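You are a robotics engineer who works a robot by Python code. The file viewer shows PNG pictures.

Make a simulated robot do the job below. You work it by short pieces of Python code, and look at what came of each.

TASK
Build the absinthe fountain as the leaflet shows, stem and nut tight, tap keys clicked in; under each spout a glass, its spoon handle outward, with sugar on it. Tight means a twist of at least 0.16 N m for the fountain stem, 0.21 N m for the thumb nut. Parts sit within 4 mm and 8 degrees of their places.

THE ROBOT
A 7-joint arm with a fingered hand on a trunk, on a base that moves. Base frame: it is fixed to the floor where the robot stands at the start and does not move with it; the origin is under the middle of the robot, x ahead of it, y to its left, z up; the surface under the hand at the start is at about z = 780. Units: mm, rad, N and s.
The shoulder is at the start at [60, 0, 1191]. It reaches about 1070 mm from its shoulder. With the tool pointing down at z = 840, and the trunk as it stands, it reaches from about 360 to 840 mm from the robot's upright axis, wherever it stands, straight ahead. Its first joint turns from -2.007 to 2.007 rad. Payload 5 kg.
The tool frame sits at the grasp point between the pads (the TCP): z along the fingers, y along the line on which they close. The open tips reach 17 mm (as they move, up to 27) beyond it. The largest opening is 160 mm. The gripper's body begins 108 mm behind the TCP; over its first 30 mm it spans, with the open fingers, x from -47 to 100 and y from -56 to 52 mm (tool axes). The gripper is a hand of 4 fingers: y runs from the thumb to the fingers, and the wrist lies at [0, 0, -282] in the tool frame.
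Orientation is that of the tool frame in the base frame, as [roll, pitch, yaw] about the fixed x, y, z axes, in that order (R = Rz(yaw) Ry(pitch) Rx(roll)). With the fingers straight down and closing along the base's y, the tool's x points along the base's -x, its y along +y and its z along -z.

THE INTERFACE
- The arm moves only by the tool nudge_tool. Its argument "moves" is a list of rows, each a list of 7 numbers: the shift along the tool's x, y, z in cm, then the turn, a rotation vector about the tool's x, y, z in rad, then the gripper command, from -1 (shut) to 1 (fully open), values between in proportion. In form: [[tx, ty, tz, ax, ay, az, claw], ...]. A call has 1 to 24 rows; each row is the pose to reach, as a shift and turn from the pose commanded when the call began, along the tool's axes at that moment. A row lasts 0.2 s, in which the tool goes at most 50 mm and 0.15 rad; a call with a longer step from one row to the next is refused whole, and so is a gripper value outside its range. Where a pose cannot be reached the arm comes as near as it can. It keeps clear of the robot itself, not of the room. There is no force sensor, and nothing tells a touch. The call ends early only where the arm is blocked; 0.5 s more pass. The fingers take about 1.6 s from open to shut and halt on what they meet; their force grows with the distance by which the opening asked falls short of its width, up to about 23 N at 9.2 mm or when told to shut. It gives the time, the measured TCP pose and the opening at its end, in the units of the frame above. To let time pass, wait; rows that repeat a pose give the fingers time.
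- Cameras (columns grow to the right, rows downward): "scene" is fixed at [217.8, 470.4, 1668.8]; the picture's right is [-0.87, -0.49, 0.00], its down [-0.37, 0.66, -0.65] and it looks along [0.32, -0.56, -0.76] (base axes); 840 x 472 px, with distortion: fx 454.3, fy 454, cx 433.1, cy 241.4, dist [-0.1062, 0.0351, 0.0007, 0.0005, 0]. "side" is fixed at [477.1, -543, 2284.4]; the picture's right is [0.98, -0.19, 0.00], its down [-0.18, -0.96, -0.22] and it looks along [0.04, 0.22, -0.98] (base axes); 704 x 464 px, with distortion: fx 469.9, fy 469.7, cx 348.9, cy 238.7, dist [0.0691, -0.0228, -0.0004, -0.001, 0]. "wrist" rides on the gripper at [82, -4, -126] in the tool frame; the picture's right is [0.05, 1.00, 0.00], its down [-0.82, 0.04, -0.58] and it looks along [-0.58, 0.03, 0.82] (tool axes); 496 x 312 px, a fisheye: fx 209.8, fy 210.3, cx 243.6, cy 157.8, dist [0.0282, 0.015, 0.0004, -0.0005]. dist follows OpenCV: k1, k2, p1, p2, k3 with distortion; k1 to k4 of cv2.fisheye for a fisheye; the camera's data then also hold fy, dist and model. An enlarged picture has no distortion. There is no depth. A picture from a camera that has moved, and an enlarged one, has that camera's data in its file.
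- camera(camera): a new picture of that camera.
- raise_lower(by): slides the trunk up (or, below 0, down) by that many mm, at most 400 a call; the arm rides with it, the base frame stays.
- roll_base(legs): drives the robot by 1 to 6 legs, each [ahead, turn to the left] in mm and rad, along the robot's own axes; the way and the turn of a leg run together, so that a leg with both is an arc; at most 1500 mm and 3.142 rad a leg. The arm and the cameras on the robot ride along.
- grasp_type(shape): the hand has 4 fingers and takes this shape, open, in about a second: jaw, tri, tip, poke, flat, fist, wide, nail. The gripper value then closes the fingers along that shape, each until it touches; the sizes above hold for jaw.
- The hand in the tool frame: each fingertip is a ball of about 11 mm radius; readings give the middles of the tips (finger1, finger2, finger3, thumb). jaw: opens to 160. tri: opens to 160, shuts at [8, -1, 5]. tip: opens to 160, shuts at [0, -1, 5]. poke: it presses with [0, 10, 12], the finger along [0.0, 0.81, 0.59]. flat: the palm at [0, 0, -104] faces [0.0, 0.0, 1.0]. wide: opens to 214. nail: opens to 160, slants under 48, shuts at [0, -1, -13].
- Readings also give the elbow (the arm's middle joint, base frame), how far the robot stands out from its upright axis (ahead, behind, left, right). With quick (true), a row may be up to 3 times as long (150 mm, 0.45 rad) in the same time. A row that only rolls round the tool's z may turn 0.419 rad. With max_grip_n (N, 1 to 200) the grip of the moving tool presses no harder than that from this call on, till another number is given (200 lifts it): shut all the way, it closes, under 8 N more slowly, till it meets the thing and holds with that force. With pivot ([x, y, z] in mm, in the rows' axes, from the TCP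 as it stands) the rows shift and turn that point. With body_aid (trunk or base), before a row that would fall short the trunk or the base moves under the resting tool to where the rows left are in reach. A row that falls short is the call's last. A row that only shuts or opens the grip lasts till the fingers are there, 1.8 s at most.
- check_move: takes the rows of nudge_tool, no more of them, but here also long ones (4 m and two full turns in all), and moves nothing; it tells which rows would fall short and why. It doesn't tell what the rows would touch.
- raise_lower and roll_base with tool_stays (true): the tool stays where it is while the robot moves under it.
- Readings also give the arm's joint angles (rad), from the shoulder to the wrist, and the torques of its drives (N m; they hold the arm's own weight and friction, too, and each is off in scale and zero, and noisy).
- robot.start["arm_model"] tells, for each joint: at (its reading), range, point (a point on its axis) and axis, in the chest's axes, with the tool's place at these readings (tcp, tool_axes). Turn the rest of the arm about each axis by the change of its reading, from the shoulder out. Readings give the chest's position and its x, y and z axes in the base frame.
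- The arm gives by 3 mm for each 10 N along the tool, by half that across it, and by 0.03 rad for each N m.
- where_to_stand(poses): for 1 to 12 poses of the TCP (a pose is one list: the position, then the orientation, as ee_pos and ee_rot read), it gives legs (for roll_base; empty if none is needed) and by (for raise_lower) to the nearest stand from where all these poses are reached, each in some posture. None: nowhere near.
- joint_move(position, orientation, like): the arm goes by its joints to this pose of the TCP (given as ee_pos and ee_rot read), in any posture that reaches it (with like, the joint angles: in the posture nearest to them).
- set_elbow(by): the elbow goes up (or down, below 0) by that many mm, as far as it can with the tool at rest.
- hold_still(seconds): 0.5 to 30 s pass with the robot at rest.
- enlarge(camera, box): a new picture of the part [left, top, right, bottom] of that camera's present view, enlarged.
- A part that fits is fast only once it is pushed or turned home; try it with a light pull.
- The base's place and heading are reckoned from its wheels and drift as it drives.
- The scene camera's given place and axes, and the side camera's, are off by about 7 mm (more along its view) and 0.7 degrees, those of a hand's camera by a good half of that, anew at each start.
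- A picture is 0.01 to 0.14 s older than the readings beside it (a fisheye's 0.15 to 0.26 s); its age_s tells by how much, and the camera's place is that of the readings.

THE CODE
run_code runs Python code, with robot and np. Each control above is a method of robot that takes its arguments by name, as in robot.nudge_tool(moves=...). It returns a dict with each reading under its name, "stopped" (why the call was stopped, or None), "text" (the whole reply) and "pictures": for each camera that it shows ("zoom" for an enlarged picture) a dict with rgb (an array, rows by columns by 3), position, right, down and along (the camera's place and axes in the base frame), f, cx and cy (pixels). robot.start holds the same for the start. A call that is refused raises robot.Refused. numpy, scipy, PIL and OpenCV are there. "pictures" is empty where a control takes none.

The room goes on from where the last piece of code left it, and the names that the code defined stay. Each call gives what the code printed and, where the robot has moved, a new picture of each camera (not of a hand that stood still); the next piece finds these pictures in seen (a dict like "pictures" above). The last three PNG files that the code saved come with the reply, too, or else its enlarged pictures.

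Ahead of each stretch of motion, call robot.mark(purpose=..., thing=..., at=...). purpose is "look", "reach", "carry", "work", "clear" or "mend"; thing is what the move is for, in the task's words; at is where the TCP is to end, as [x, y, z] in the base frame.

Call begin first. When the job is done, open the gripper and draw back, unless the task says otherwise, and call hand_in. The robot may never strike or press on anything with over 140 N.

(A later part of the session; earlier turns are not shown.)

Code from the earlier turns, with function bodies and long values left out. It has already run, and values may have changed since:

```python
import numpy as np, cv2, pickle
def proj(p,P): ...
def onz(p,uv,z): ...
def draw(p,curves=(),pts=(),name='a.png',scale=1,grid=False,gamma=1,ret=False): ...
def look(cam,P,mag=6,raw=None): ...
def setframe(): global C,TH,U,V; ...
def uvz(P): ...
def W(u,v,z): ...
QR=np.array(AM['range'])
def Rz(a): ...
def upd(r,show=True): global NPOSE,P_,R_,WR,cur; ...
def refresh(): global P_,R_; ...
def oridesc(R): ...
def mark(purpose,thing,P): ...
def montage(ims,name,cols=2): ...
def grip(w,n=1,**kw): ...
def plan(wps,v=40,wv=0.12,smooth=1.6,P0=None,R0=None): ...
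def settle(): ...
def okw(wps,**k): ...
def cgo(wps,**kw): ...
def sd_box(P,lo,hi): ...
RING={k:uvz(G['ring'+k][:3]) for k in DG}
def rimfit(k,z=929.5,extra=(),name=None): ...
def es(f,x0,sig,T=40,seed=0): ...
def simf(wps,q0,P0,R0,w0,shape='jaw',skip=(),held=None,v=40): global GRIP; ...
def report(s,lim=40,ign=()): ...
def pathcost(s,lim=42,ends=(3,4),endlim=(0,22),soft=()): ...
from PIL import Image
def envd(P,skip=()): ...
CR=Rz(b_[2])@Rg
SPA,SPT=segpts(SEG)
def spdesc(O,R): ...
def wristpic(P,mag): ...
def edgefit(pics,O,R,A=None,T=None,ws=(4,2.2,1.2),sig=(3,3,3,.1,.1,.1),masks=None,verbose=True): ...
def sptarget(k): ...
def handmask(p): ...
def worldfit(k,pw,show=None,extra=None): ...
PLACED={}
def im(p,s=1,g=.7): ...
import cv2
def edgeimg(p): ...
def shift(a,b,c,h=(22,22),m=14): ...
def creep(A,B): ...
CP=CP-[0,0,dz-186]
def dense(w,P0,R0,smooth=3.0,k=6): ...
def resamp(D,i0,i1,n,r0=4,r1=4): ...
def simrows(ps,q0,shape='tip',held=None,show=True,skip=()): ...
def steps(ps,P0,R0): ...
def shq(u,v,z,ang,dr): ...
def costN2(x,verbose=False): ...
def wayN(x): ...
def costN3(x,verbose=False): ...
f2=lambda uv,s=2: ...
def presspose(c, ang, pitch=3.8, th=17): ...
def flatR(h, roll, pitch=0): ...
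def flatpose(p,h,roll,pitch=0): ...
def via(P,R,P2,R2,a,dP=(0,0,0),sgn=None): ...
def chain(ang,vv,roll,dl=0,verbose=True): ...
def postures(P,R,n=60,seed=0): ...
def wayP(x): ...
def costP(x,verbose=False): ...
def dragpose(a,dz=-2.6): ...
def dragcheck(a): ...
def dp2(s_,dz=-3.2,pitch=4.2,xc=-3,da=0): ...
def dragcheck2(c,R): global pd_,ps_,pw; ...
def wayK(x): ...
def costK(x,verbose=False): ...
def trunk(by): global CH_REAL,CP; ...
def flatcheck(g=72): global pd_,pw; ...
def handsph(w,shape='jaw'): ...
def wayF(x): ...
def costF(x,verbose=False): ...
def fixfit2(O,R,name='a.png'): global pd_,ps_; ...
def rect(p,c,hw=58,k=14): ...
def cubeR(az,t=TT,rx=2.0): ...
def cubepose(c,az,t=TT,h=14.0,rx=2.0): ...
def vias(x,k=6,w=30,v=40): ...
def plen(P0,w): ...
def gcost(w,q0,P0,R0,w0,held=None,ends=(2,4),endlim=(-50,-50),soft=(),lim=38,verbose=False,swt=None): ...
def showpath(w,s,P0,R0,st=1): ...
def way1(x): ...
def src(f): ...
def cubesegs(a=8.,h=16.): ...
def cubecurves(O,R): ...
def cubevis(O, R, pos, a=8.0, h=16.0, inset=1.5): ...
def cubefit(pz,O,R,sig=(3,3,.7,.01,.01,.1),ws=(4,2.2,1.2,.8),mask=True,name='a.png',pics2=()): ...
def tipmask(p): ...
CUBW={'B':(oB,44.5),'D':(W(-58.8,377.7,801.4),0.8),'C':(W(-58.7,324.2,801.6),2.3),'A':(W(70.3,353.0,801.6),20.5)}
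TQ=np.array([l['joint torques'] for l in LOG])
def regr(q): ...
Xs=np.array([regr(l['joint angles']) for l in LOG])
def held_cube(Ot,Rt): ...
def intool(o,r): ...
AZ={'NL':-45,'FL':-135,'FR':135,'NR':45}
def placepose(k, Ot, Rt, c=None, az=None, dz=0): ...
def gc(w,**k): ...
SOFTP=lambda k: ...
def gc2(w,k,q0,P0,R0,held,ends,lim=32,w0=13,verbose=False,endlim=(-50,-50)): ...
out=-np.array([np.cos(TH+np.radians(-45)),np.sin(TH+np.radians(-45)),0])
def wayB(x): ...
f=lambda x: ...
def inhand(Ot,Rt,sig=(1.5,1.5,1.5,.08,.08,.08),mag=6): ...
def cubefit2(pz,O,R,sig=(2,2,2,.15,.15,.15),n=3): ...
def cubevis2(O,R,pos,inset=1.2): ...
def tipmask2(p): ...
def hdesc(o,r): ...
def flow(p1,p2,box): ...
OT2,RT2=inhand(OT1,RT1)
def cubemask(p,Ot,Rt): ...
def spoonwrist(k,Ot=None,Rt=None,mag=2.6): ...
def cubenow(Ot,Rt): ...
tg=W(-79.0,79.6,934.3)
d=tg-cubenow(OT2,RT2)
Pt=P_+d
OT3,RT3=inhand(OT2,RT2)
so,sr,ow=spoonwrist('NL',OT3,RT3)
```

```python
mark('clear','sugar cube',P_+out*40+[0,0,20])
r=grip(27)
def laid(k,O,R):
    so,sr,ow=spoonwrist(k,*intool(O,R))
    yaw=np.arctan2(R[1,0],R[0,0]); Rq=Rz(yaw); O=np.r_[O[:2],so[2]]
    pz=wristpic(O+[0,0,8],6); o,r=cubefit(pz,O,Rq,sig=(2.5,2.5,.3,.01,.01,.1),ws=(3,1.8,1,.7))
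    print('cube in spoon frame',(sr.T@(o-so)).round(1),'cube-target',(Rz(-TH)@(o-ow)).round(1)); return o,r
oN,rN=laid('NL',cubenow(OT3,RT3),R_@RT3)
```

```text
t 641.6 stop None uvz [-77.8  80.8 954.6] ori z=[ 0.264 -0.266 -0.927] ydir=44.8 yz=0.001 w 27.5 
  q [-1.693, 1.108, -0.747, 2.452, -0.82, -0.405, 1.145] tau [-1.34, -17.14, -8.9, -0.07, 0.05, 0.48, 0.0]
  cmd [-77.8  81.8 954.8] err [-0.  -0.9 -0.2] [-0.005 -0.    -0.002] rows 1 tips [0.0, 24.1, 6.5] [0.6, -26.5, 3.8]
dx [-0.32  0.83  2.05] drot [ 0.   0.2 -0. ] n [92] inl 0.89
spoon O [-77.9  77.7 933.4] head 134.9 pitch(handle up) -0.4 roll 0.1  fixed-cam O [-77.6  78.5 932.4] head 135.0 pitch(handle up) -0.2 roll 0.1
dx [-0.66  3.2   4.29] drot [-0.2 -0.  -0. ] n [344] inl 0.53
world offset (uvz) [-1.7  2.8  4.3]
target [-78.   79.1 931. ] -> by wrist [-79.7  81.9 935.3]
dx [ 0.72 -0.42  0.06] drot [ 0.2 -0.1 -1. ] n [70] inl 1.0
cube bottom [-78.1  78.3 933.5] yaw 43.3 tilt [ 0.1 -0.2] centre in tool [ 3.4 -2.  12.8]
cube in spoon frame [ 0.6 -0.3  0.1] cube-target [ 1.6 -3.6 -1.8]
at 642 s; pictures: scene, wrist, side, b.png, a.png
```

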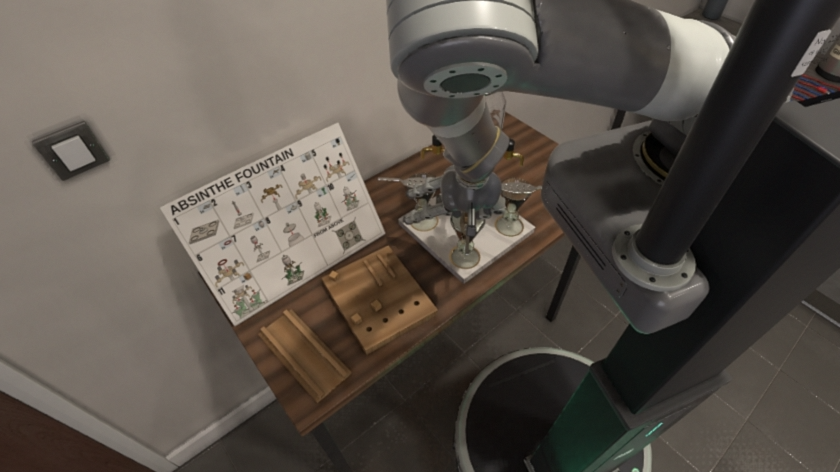

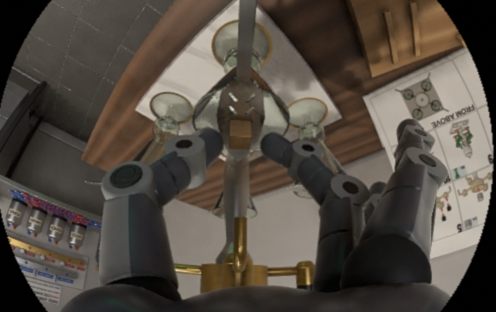

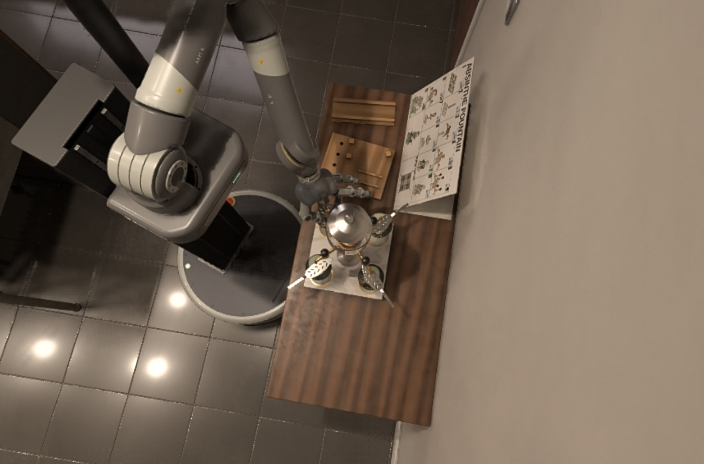

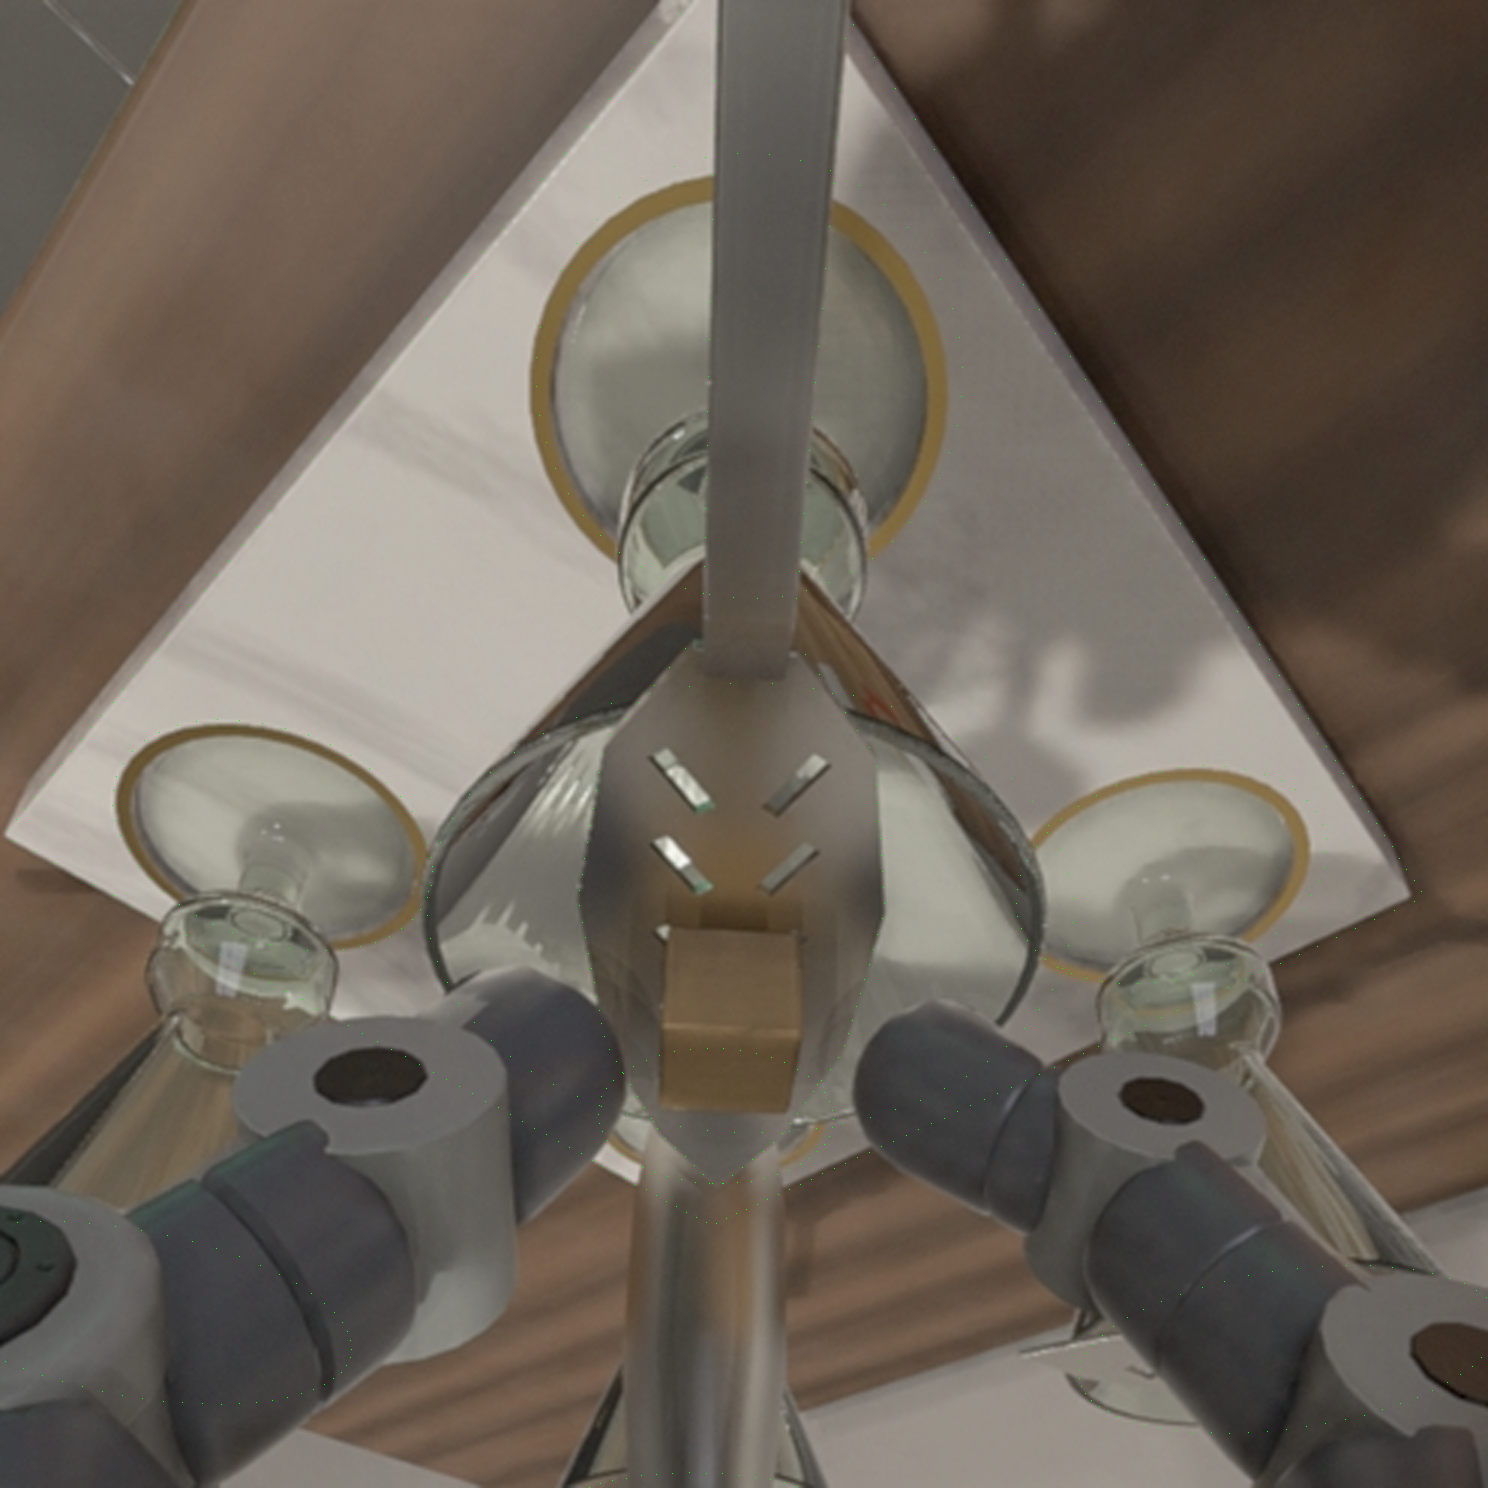

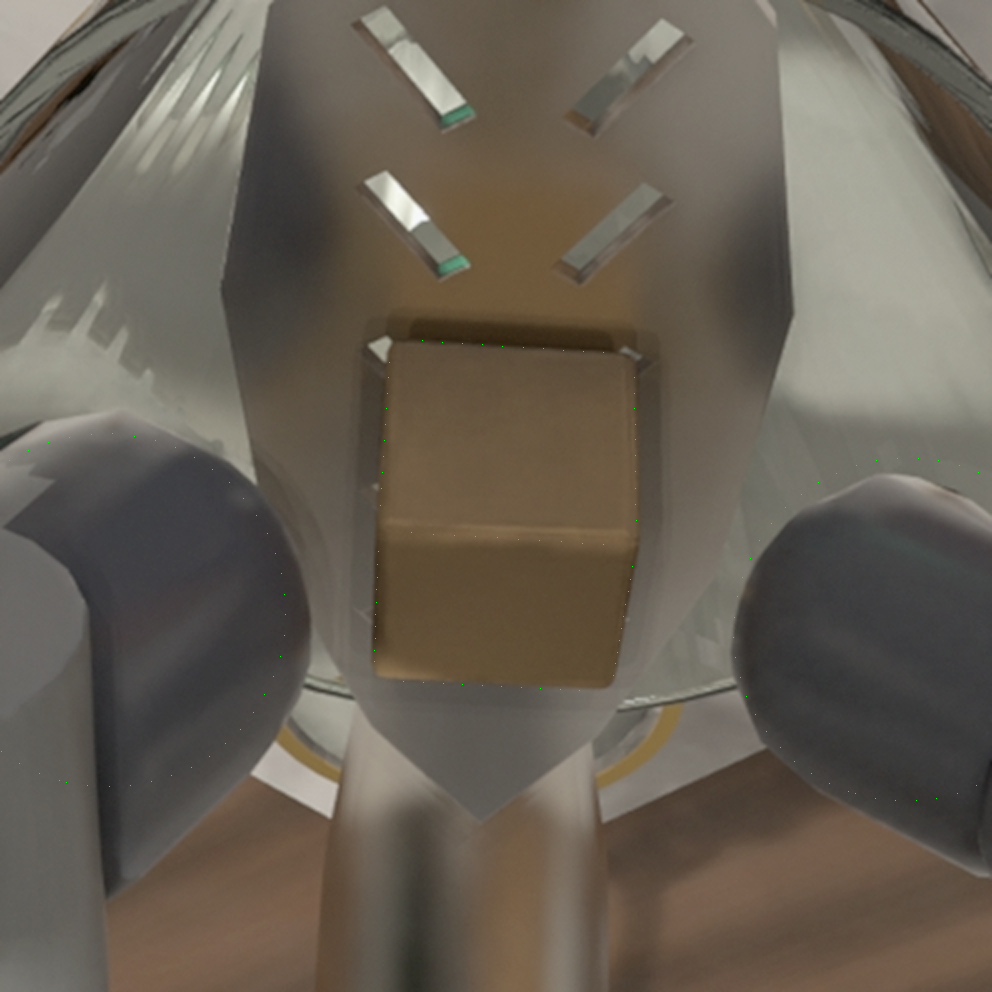

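```python
ONSP={'NL':uvz(oN)}; TRAYC={k:uvz(CUBW[k][0]) for k in 'DCA'}
_envd1=envd
def envd(P,skip=()):
    o=_envd1(P,skip); o.pop('sugar',None)
    for k,c in ONSP.items(): o['cube'+k]=sd_box((P-c)@Rz(np.pi/4),(-8,-8,0),(8,8,16))
    for k,c in TRAYC.items(): o['cube'+k]=sd_box((P-c)@Rz(np.radians(CUBW[k][1])),(-8,-8,0),(8,8,17))
    return o
def outv(k): a=TH+np.radians(AZ[k]); return -np.array([np.cos(a),np.sin(a),0])
SOFTT=[(a,b) for a in ('f0','thumb','f30','f-30','held') for b in ('tray','table','rack','cubeA','cubeC','cubeD')]
SOFTP=lambda k:[(a,b) for a in ('held','f0','thumb') for b in (k,'spoon'+k,'cube'+k)]
def gc3(w,k,q0,P0,R0,w0,held=None,ends=(2,2),lim=30,verbose=False,endlim=(-50,-50),extra=0):
    w=[(a[0],a[1],w0 if a[2] is None else a[2],a[3] if len(a)>3 else 40) for a in w]
    s=simf(w,q0,P0,R0,w0,shape='tip',held=held); M=s['M'].copy(); n=s['n']; r=s['row']
    ps=plan([(a[0],a[1],None,a[3]) for a in w],40,.135,2.2,P0,R0); Pr=np.array([p[0] for p in ps]); Pr=Pr[np.minimum(r,len(Pr)-1)]
    # near either end the fingertips may come as close as the end pose itself makes them
    d=np.minimum(np.linalg.norm(Pr-P0,axis=1),np.linalg.norm(Pr-w[-1][0],axis=1))
    for pn,kk in SOFTT+SOFTP(k):
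        if kk in s['names']:
            j=s['names'].index(kk); m=s['lab']==pn; M[j,m]+=np.clip(lim+2-.4*d[m],0,None)
    s2=dict(s); s2['M']=M; q=s['qs']; mm=np.minimum(q-QR[:,0],QR[:,1]-q); mm[:,3]+=.16; s2['marg']=mm.min(1)
    if verbose: report(s,40,ign=SOFTT+SOFTP(k))
    c=pathcost(s2,lim=lim,ends=ends,endlim=endlim)+.012*plen(P0,w)+50*max(0,.3-q[:,1].min())+50*max(0,q[:,1].max()-1.8)
    return c,s
q0=np.array(cur['joint angles'])
PgD,RgD=cubepose(CUBW['D'][0],-89.2,h=14.1); print(uvz(PgD))
def wayD(x): return [(CP+outv('NL')*12+[0,0,17],CR,27,12)]+[(a[0],a[1],30,v) for a,v in zip(vias(x),(26,36))]+[(PgD+[0,0,40],RgD,30,36),(PgD+[0,0,16],RgD,30,14)]
f=lambda x:gc3(wayD(x),'NL',q0,CP,CR,27,lim=27)[0]
xD=es(f,[-96,115,985,-45,21,0,-65,230,970,-65,21,0],[8,8,8,6,4,4,15,20,15,8,5,5],T=45)
c,s=gc3(wayD(xD),'NL',q0,CP,CR,27,lim=27,verbose=True); showpath(wayD(xD),s,CP,CR); print(okw(wayD(xD)))
```

```text
[-58.    379.515 820.198]
evals 853 cost 24.0 [-112.  130.  990.  -54.   24.    8.  -67.  211.  975.  -62.   32.    5.]
rows 16 err 0.4 marg 0.09 q [-1.25  1.31  0.05  1.4  -0.67  0.89  1.05] sw 3 dqmax 0.25 [(26, 1, 'thumb/tapNL'), (28, 0, 'palm/tapNL'), (29, 1, 'wrist/chest'), (32, 2, 'f0/tapNL'), (36, 0, 'box/tapNL'), (37, 0, 'f-30/tapNL'), (39, 1, 'fore/chest')]
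0 [-78.  82. 956.] min 4 thumb cubeNL [-1.69  1.1  -0.75  2.45 -0.83 -0.4   1.15]
1 [-82.  86. 964.] min 6 thumb cubeNL [-1.7   1.06 -0.75  2.47 -0.86 -0.37  1.15]
2 [-89.  95. 973.] min 13 thumb cubeNL [-1.7   1.   -0.72  2.48 -0.91 -0.28  1.19]
3 [-100.  113.  982.] min 26 thumb spoonNL [-1.65  0.89 -0.6   2.46 -1.   -0.07  1.29]
4 [-106.  134.  987.] min 25 thumb spoonNL [-1.53  0.8  -0.41  2.41 -1.05  0.17  1.33]
5 [-93. 164. 983.] min 27 thumb spoonNL [-1.42  0.8  -0.25  2.3  -1.01  0.4   1.23]
6 [-76. 195. 977.] min 47 thumb spoonNL [-1.38  0.85 -0.18  2.16 -0.96  0.57  1.13]
7 [-66. 225. 964.] min 70 thumb spoonNL [-1.35  0.91 -0.13  2.03 -0.91  0.68  1.07]
8 [-64. 255. 945.] min 91 thumb spoonNL [-1.32  0.97 -0.08  1.92 -0.85  0.72  1.05]
9 [-63. 285. 924.] min 93 f0 cubeC [-1.3   1.03 -0.04  1.82 -0.8   0.76  1.05]
10 [-61. 315. 904.] min 69 f0 cubeC [-1.28  1.1  -0.01  1.7  -0.75  0.81  1.04]
11 [-60. 344. 884.] min 49 thumb cubeC [-1.26  1.17  0.02  1.59 -0.71  0.85  1.04]
12 [-58. 371. 865.] min 31 thumb cubeD [-1.25  1.23  0.05  1.48 -0.68  0.89  1.04]
13 [-58. 379. 849.] min 19 thumb cubeD [-1.25  1.28  0.05  1.42 -0.67  0.89  1.05]
14 [-58. 380. 838.] min 12 thumb cubeD [-1.25  1.3   0.05  1.4  -0.67  0.89  1.05]
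15 [-58. 380. 836.] min 11 thumb cubeD [-1.25  1.31  0.05  1.4  -0.67  0.89  1.05]
(True, 'every row is in reach')
at 642 s; pictures: scene, wrist, side
```

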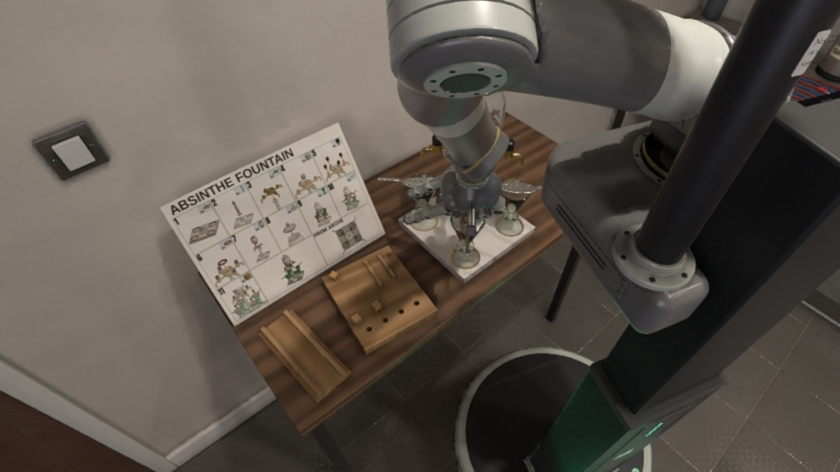

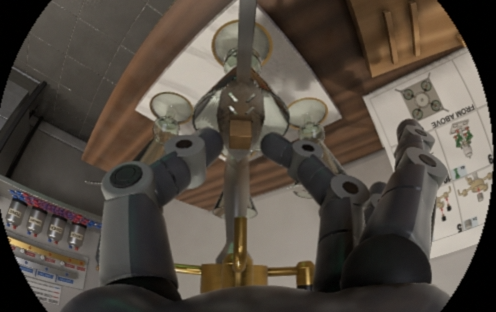

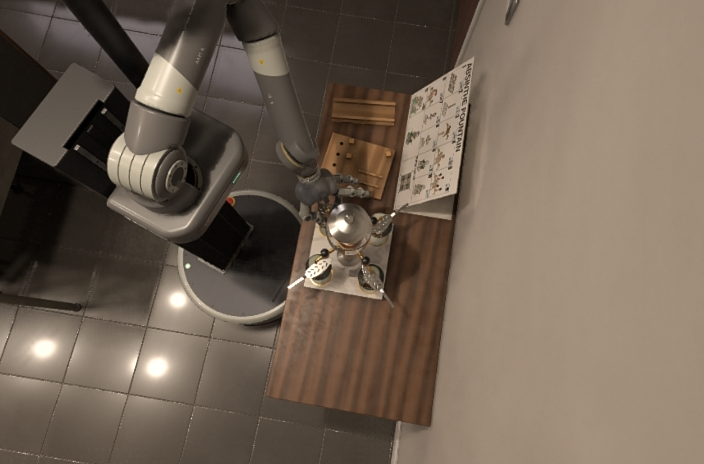

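```python
w=wayD(xD); w[0]=(w[0][0],w[0][1],31,9); w=[w[0]]+[(a[0],a[1],31,a[3]) for a in w[1:]]
mark('reach','sugar cube',PgD)
r=cgo(w); settle()
cD=CUBW['D'][0]; pz=wristpic(cD+[0,0,8],5)
oD,rD=cubefit(pz,cD+[0,0,.8],Rz(TH+np.radians(CUBW['D'][1])),sig=(3,3,.7,.01,.01,.1))
p1=look('scene',sptarget('NL'),10); p2=look('side',sptarget('NL'),14)
montage([im(p1,1.1),im(p2,1.1)],'m.png')
```

```text
t 645.5 stop None uvz [-56.5 380.4 836.4] ori z=[ 0.04  -0.354 -0.934] ydir=1.5 yz=0.033 w 30.7 
  q [-1.278, 1.306, 0.014, 1.403, -0.611, 0.867, 1.021] tau [-1.89, -29.81, -2.67, -7.1, -0.36, 0.24, 0.01]
  cmd [-58.  379.5 836.2] err [1.5 0.9 0.2] [ 0.004 -0.001 -0.001] rows 17 tips [-0.6, 26.2, 6.9] [1.1, -29.1, 4.3]
dx [ 0.72  1.41 -0.24] drot [ 0.2 -0.   0.1] n [70] inl 0.94
cube bottom [-58.1 379.1 802. ] yaw 0.9 tilt [-0.  -0.2] centre in tool [ 7.6 -3.3 25.3]
at 646 s; pictures: scene, wrist, side, a.png, m.png
```

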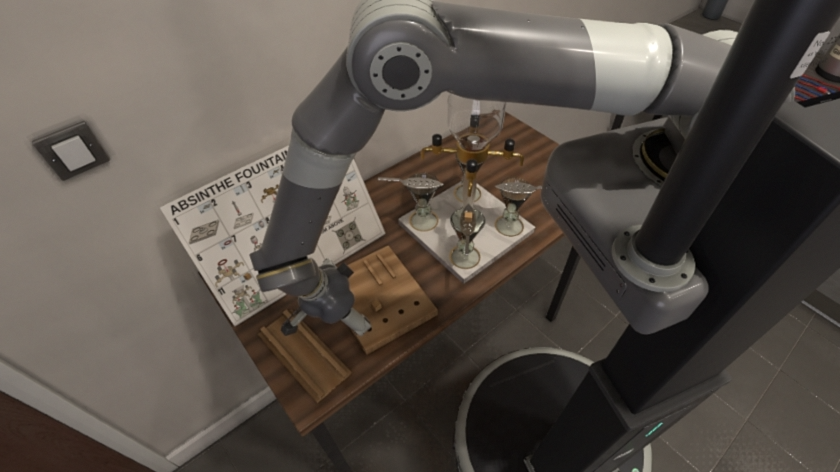

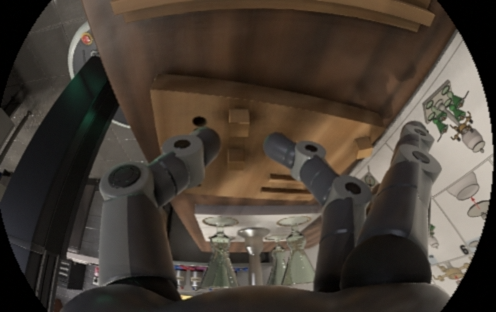

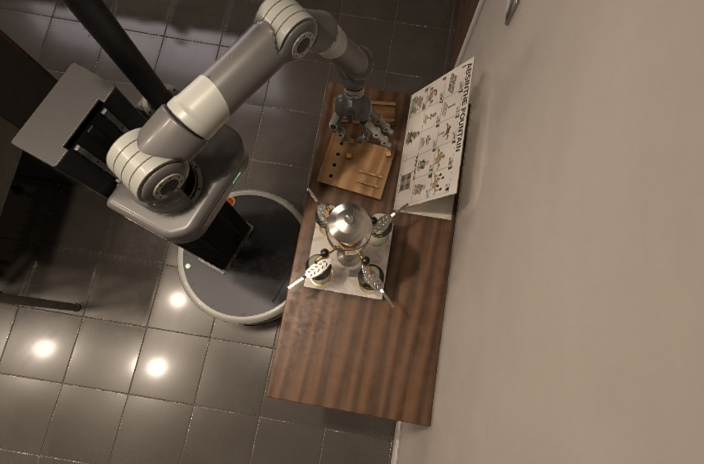

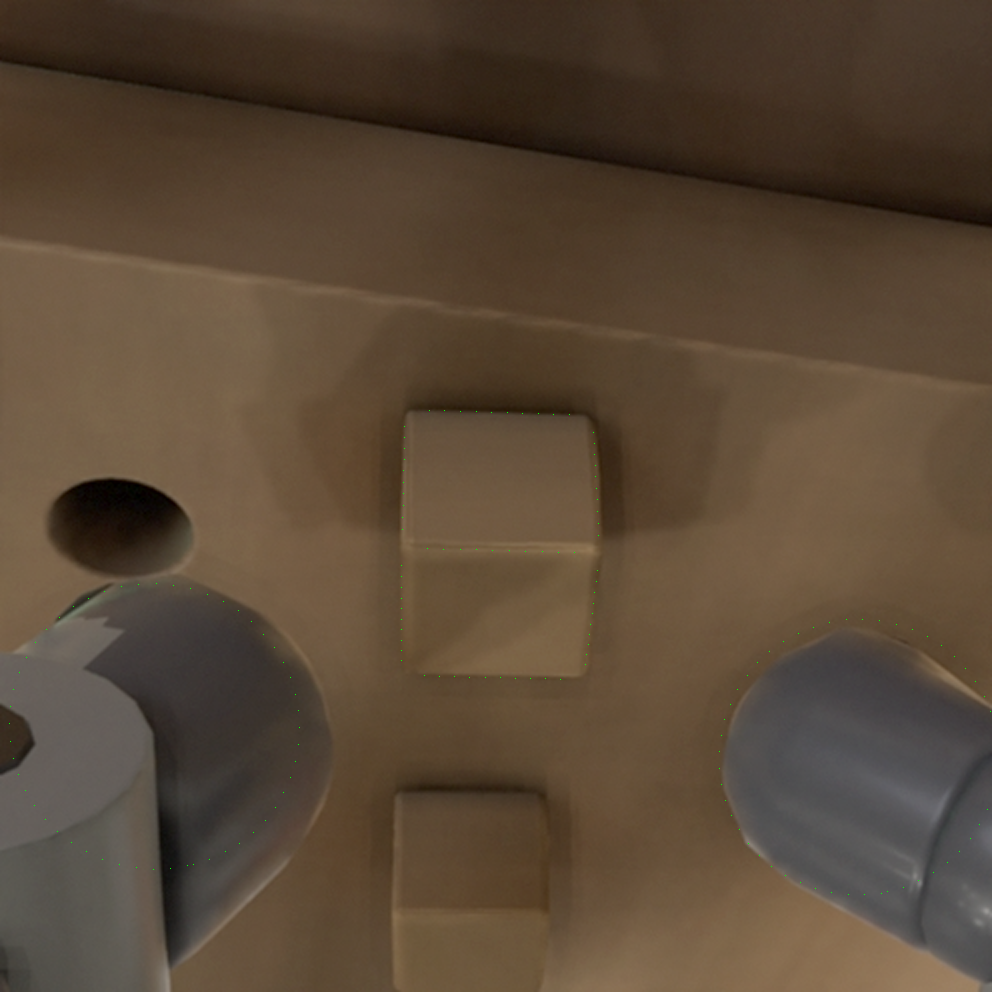

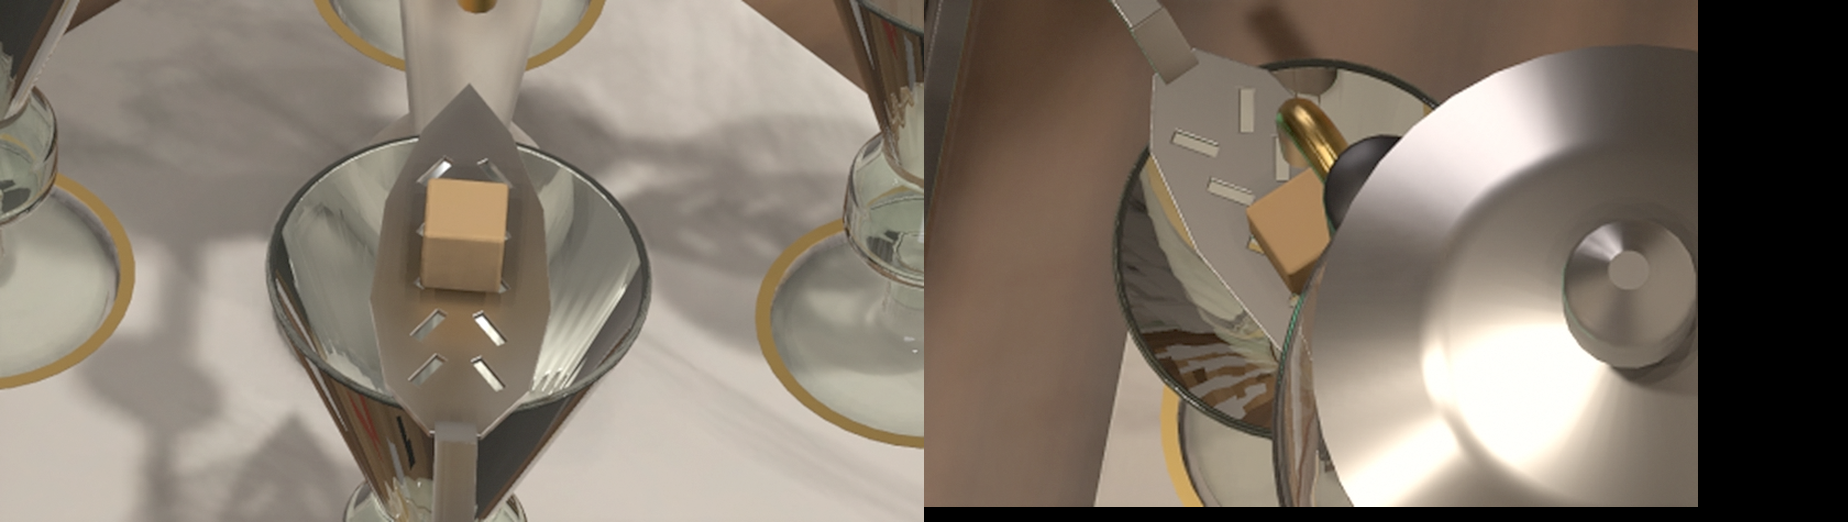

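```python
for uv in [(46,522),(194,532),(118,478),(122,577)]: print(uvz(onz(pz,f2(uv),802.0)).round(1))
Pg,Rg=cubepose(oD,-89.1,h=13.6); print(uvz(Pg),'thumb at',uvz(Pg+Rg@[0,-24.5,4]))
```

```text
[-97.5 371.6 802. ]
[-84.5 371.1 802. ]
[-90.6 377.4 802. ]
[-91.5 364.8 802. ]
[-57.304 380.934 820.262] thumb at [-81.619 378.813 815.732]
at 646 s; pictures: none, as the robot has not moved
```

```python
def down(o,az,h=13.4):
    Pg,Rg=cubepose(o,az,h=h); Pg=Pg+Rg[:,1]*.5
    r=cgo([(Pg+[0,0,8],Rg,27,9),(Pg,Rg,24,6)],smooth=1.6)
def tipsin(o,r): return [(r.T@(P_+R_@np.array(cur['fingertips'][i])-o)).round(1) for i in (1,3)]
def t2res():
    X=regr(cur['joint angles']); A_=np.c_[Xs[:,0],np.ones(len(Xs))]; b=TQ[:,1]; wt=np.ones(len(b))
    for it in range(20):
        co=np.linalg.lstsq(A_*wt[:,None],b*wt,rcond=None)[0]; e=b-A_@co; wt=1/np.sqrt(1+(e/1.5)**2)
    e=cur['joint torques'][1]-np.r_[X[0],1]@co; return round(e/abs(X[0,2]),1)
down(oD,-89.1); print('push N',t2res(),'tips',tipsin(oD,rD))
tp=tipsin(oD,rD)
if abs(tp[0][1]+tp[1][1])/2<2.5 and abs(tp[0][0]+tp[1][0])<5 and max(tp[0][2],tp[1][2])<17.8:
    r=grip(13,max_grip_n=6); print('push N',t2res())
pz=wristpic(oD+[0,0,10],6)
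o3,r3=cubefit(pz,oD+[0,0,.7],rD,sig=(2,2,1,.05,.05,.1)); print(tipsin(o3,r3),cur['fingertips'])
```

```text
t 647.1 stop None uvz [-54.4 380.3 822.9] ori z=[ 0.041 -0.355 -0.934] ydir=1.5 yz=0.033 w 23.4 
  q [-1.278, 1.34, 0.014, 1.367, -0.611, 0.869, 1.018] tau [-1.16, -28.37, -1.41, -6.48, -0.18, -0.05, -0.03]
  cmd [-56.8 380.9 820.1] err [ 2.4 -0.6  2.8] [ 0.003 -0.001 -0.001] rows 4 tips [0.0, 21.7, 6.9] [0.4, -23.9, 3.8]
push N 3.0 tips [array([25.6, -1. , 15.2]), array([-20.1,  -0. ,  16.5])]
dx [ 0.82 -2.11  0.06] drot [-1. -0. -1.] n [70] inl 0.91
cube bottom [-57.2 377.  802.7] yaw -0.1 tilt [-0.1  0.8] centre in tool [ 1.4 -3.3 12.4]
[array([24.8,  1.3, 14.4]), array([-20.9,   1.4,  15.7])] [[30.7, 116.2, -7.0], [0.0, 21.7, 6.9], [-30.4, 123.1, -12.6], [0.4, -23.9, 3.8]]
at 647 s; pictures: scene, wrist, side, a.png
```

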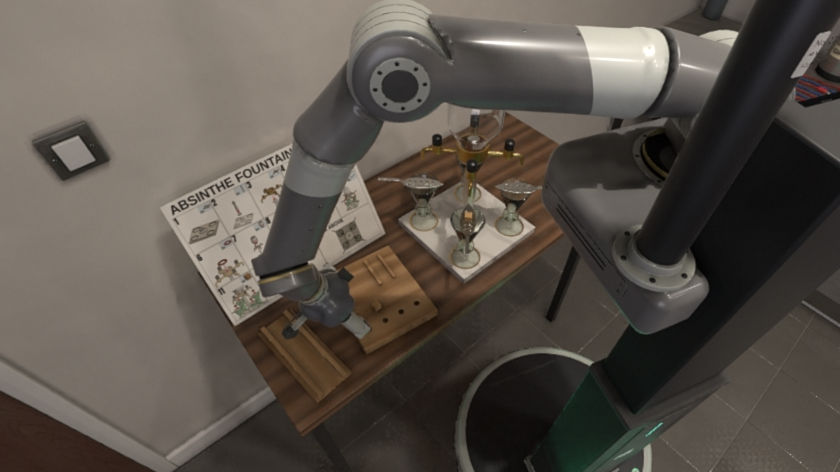

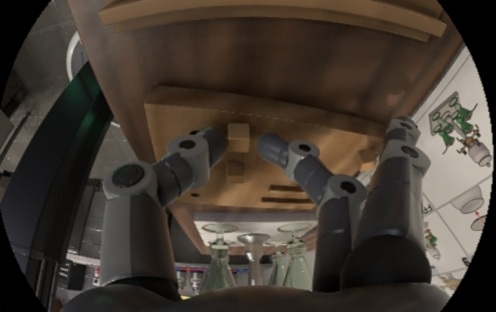

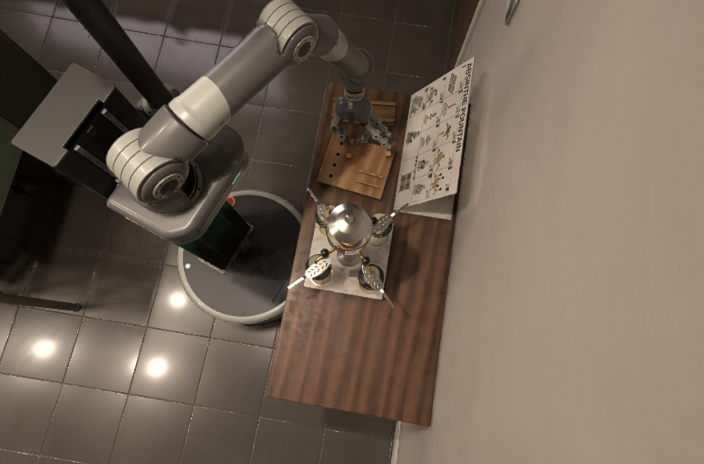

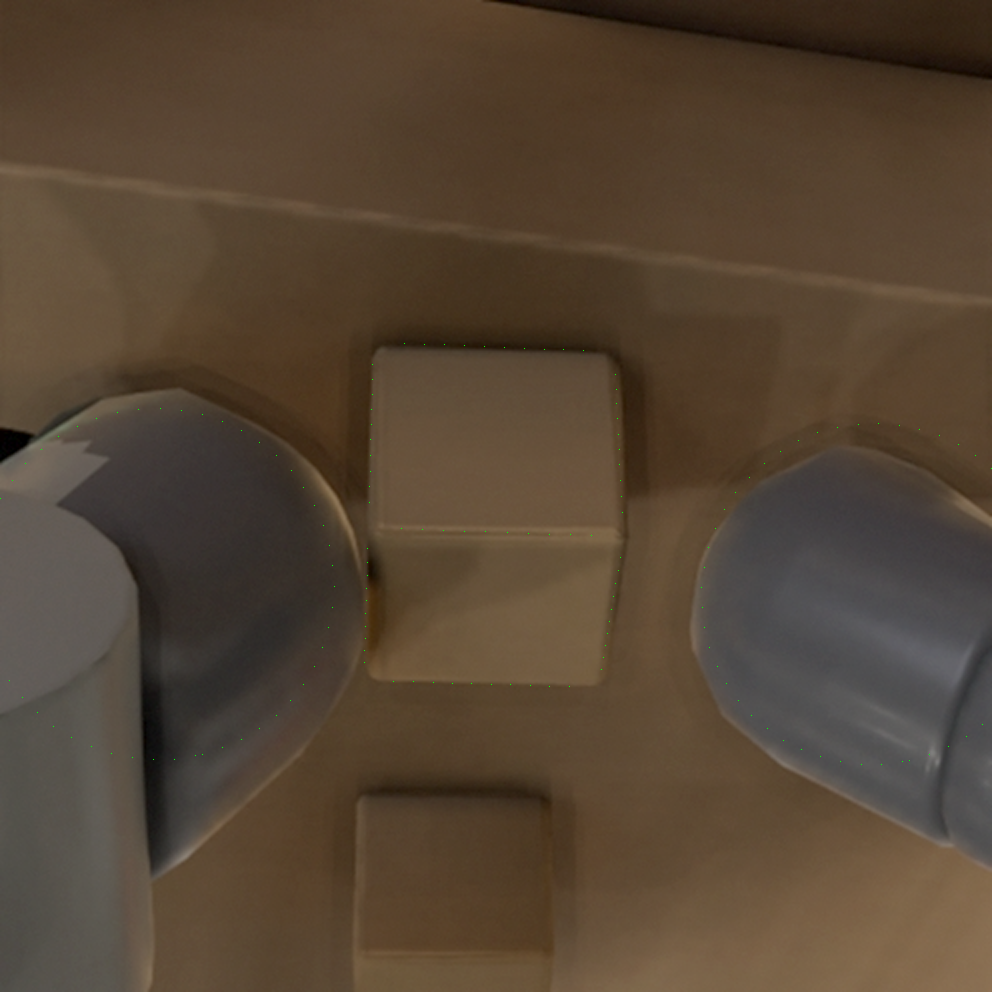

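```python
r=grip(13,max_grip_n=6); print('push N',t2res())
pz=wristpic(o3+[0,0,10],6)
o3,r3=cubefit(pz,o3+r3[:,0]*1.5,r3,sig=(2,2,.7,.05,.05,.1)); print(tipsin(o3,r3),cur['fingertips'])
```

```text
t 648.0 stop None uvz [-56.7 382.2 822.7] ori z=[ 0.036 -0.353 -0.935] ydir=1.5 yz=0.029 w 15.6 
  q [-1.278, 1.34, 0.016, 1.367, -0.609, 0.871, 1.016] tau [-1.28, -27.98, -2.4, -7.67, -0.71, -0.46, 0.06]
  cmd [-56.2 380.8 820.8] err [-0.5  1.4  1.9] [ 0.004  0.004 -0.002] rows 1 tips [-0.1, 15.5, 4.3] [-0.7, -19.9, 4.8]
push N 3.8
dx [-1.98  1.43 -0.26] drot [-0.8 -0.5  2.5] n [47] inl 1.0
cube bottom [-57.7 378.4 802.4] yaw 2.4 tilt [-0.6  1.6] centre in tool [ 1.  -1.6 12.7]
[array([16.9,  1.4, 16.6]), array([-18.5,   1.3,  15.7])] [[30.3, 114.3, -6.4], [-0.1, 15.5, 4.3], [-30.5, 114.1, -6.5], [-0.7, -19.9, 4.8]]
at 648 s; pictures: scene, wrist, side, a.png
```

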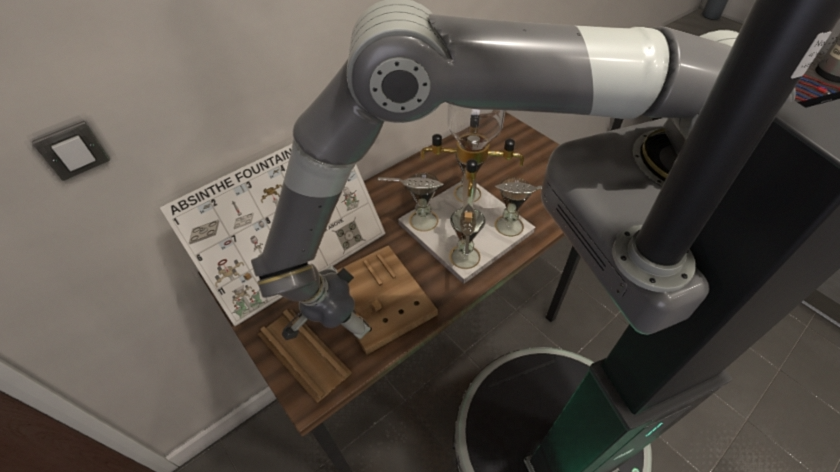

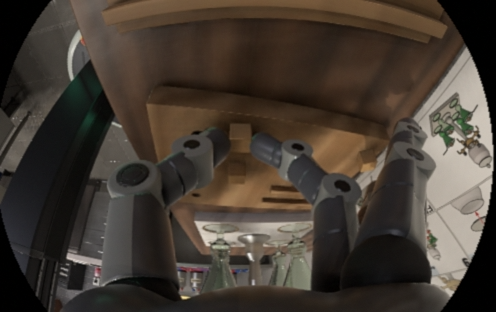

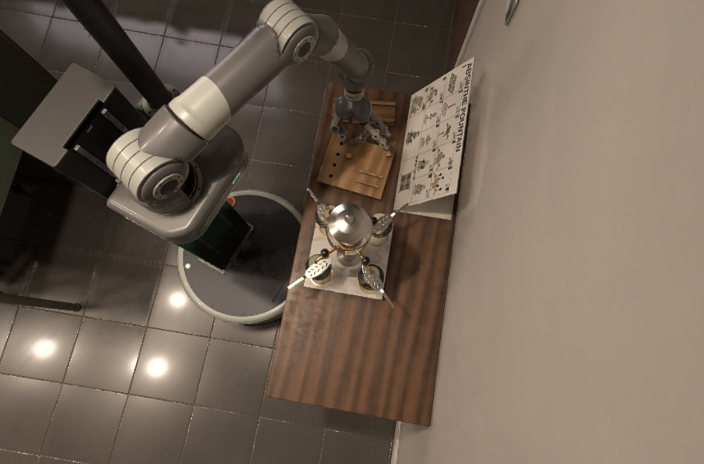

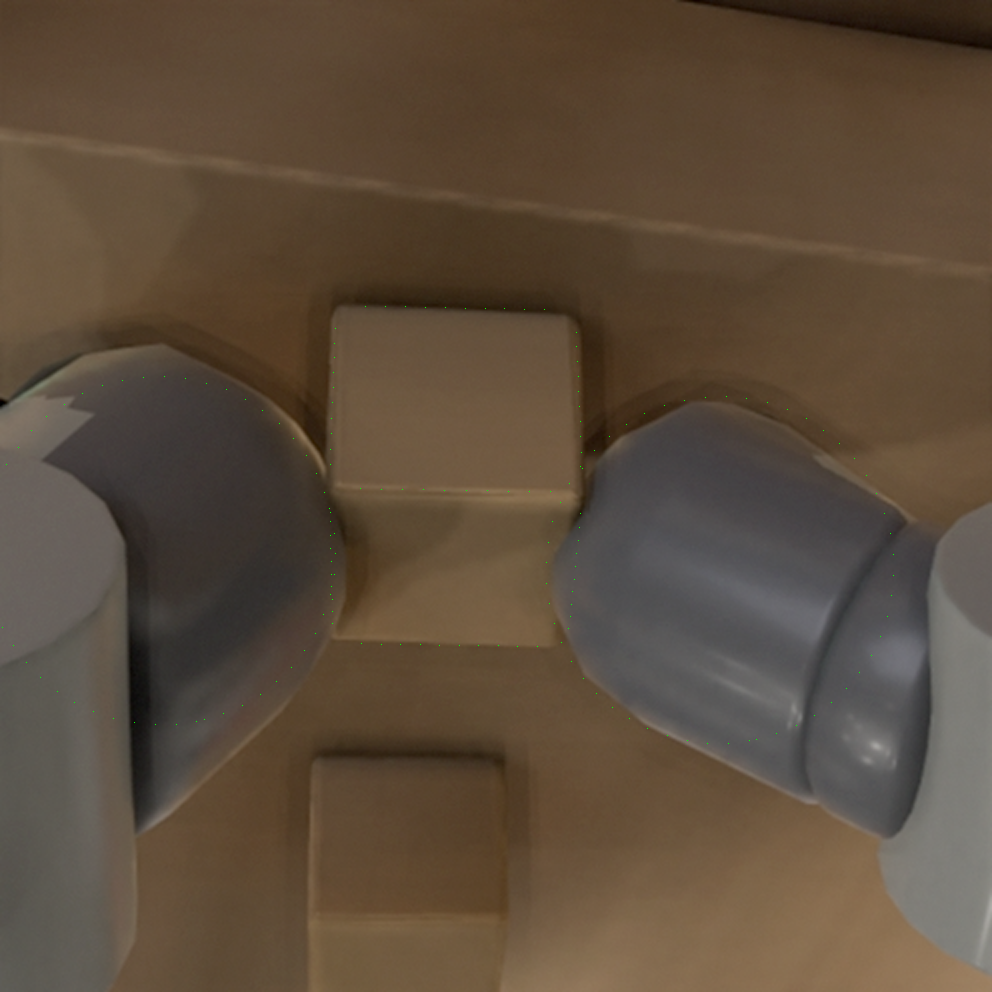

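```python
TRAYC.pop('D')
OT,RT=intool(o3,Rz(np.arctan2(r3[1,0],r3[0,0])))
Pp,Rp=placepose('FL',OT,RT); Pp=Pp+[0,0,1.5]; print(uvz(Pp),oridesc(Rp))
q0=np.array(cur['joint angles']); HC=held_cube(OT,RT); Pl=P_+[0,0,35]
def wayP(x,k,vs=(34,28)): return [(Pl,CR,None,10)]+[(a[0],a[1],None,v) for a,v in zip(vias(x),vs)]+[(Pp+outv(k)*5+[0,0,14],Rp,None,14)]
f=lambda x:gc3(wayP(x,'FL'),'FL',q0,CP,CR,13,HC,ends=(2,1),lim=28)[0]
xF=es(f,[60,230,985,-115,21,0,100,108,978,-135,21,0],[15,20,15,8,5,5,8,8,8,6,4,4],T=50)
c,s=gc3(wayP(xF,'FL'),'FL',q0,CP,CR,13,HC,ends=(2,1),lim=28,verbose=True); showpath(wayP(xF,'FL'),s,CP,CR); print(okw(wayP(xF,'FL')))
```

```text
[ 81.942  80.521 952.759] z=[-0.236 -0.266 -0.935] ydir=-46.0 yz=0.029
evals 1244 cost 26.2 [  56.  182.  982. -113.   28.    8.   87.   97.  959. -133.   23.   -3.]
rows 18 err 0.3 marg 0.67 q [-0.7   1.01 -0.12  1.6  -0.39  0.98  0.92] sw -6 dqmax 0.07 [(23, 17, 'thumb/tapFL'), (25, 17, 'f0/tapFL'), (29, 11, 'f30/spoonFL'), (33, 10, 'f-30/spoonFL'), (34, 17, 'held/tapFL'), (36, 17, 'palm/tapFL'), (39, 11, 'f30/leaflet'), (39, 17, 'f-30/tapFL')]
0 [-56. 381. 822.] min -3 held tray [-1.28  1.34  0.01  1.36 -0.61  0.87  1.02]
1 [-56. 381. 830.] min 5 held tray [-1.28  1.33  0.01  1.38 -0.61  0.88  1.02]
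2 [-56. 382. 840.] min 14 held tray [-1.28  1.3   0.01  1.4  -0.61  0.88  1.01]
3 [-57. 382. 850.] min 24 held tray [-1.28  1.28  0.01  1.42 -0.61  0.89  1.01]
4 [-52. 375. 862.] min 36 held tray [-1.27  1.25  0.01  1.44 -0.61  0.9   1.01]
5 [-39. 351. 877.] min 38 held cubeC [-1.23  1.21 -0.    1.48 -0.59  0.91  1.01]
6 [-24. 325. 893.] min 54 thumb cubeC [-1.19  1.18 -0.01  1.51 -0.58  0.93  1.  ]
7 [-10. 299. 910.] min 53 f30 leaflet [-1.14  1.14 -0.03  1.53 -0.57  0.96  1.  ]
8 [  5. 273. 926.] min 48 f30 leaflet [-1.1   1.11 -0.05  1.55 -0.55  0.99  0.99]
9 [ 20. 247. 942.] min 34 f-30 spoonFL [-1.05  1.09 -0.06  1.56 -0.55  1.03  0.97]
10 [ 34. 221. 958.] min 33 f-30 spoonFL [-1.01  1.06 -0.08  1.56 -0.54  1.07  0.96]
11 [ 49. 195. 974.] min 29 f30 spoonFL [-0.97  1.04 -0.1   1.55 -0.53  1.11  0.94]
12 [ 61. 169. 978.] min 41 f30 spoonFL [-0.91  1.03 -0.11  1.55 -0.51  1.12  0.92]
13 [ 70. 144. 972.] min 24 f0 FL [-0.84  1.04 -0.11  1.55 -0.48  1.09  0.89]
14 [ 79. 118. 965.] min 12 held FL [-0.76  1.05 -0.1   1.55 -0.45  1.07  0.86]
15 [ 85.  96. 962.] min 9 held FL [-0.71  1.05 -0.1   1.55 -0.42  1.04  0.86]
16 [ 86.  86. 966.] min 12 held FL [-0.7   1.02 -0.11  1.59 -0.39  0.99  0.91]
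17 [ 85.  84. 967.] min 13 held FL [-0.7   1.01 -0.12  1.6  -0.39  0.98  0.92]
(True, 'every row is in reach')
at 648 s; pictures: scene, wrist, side
```

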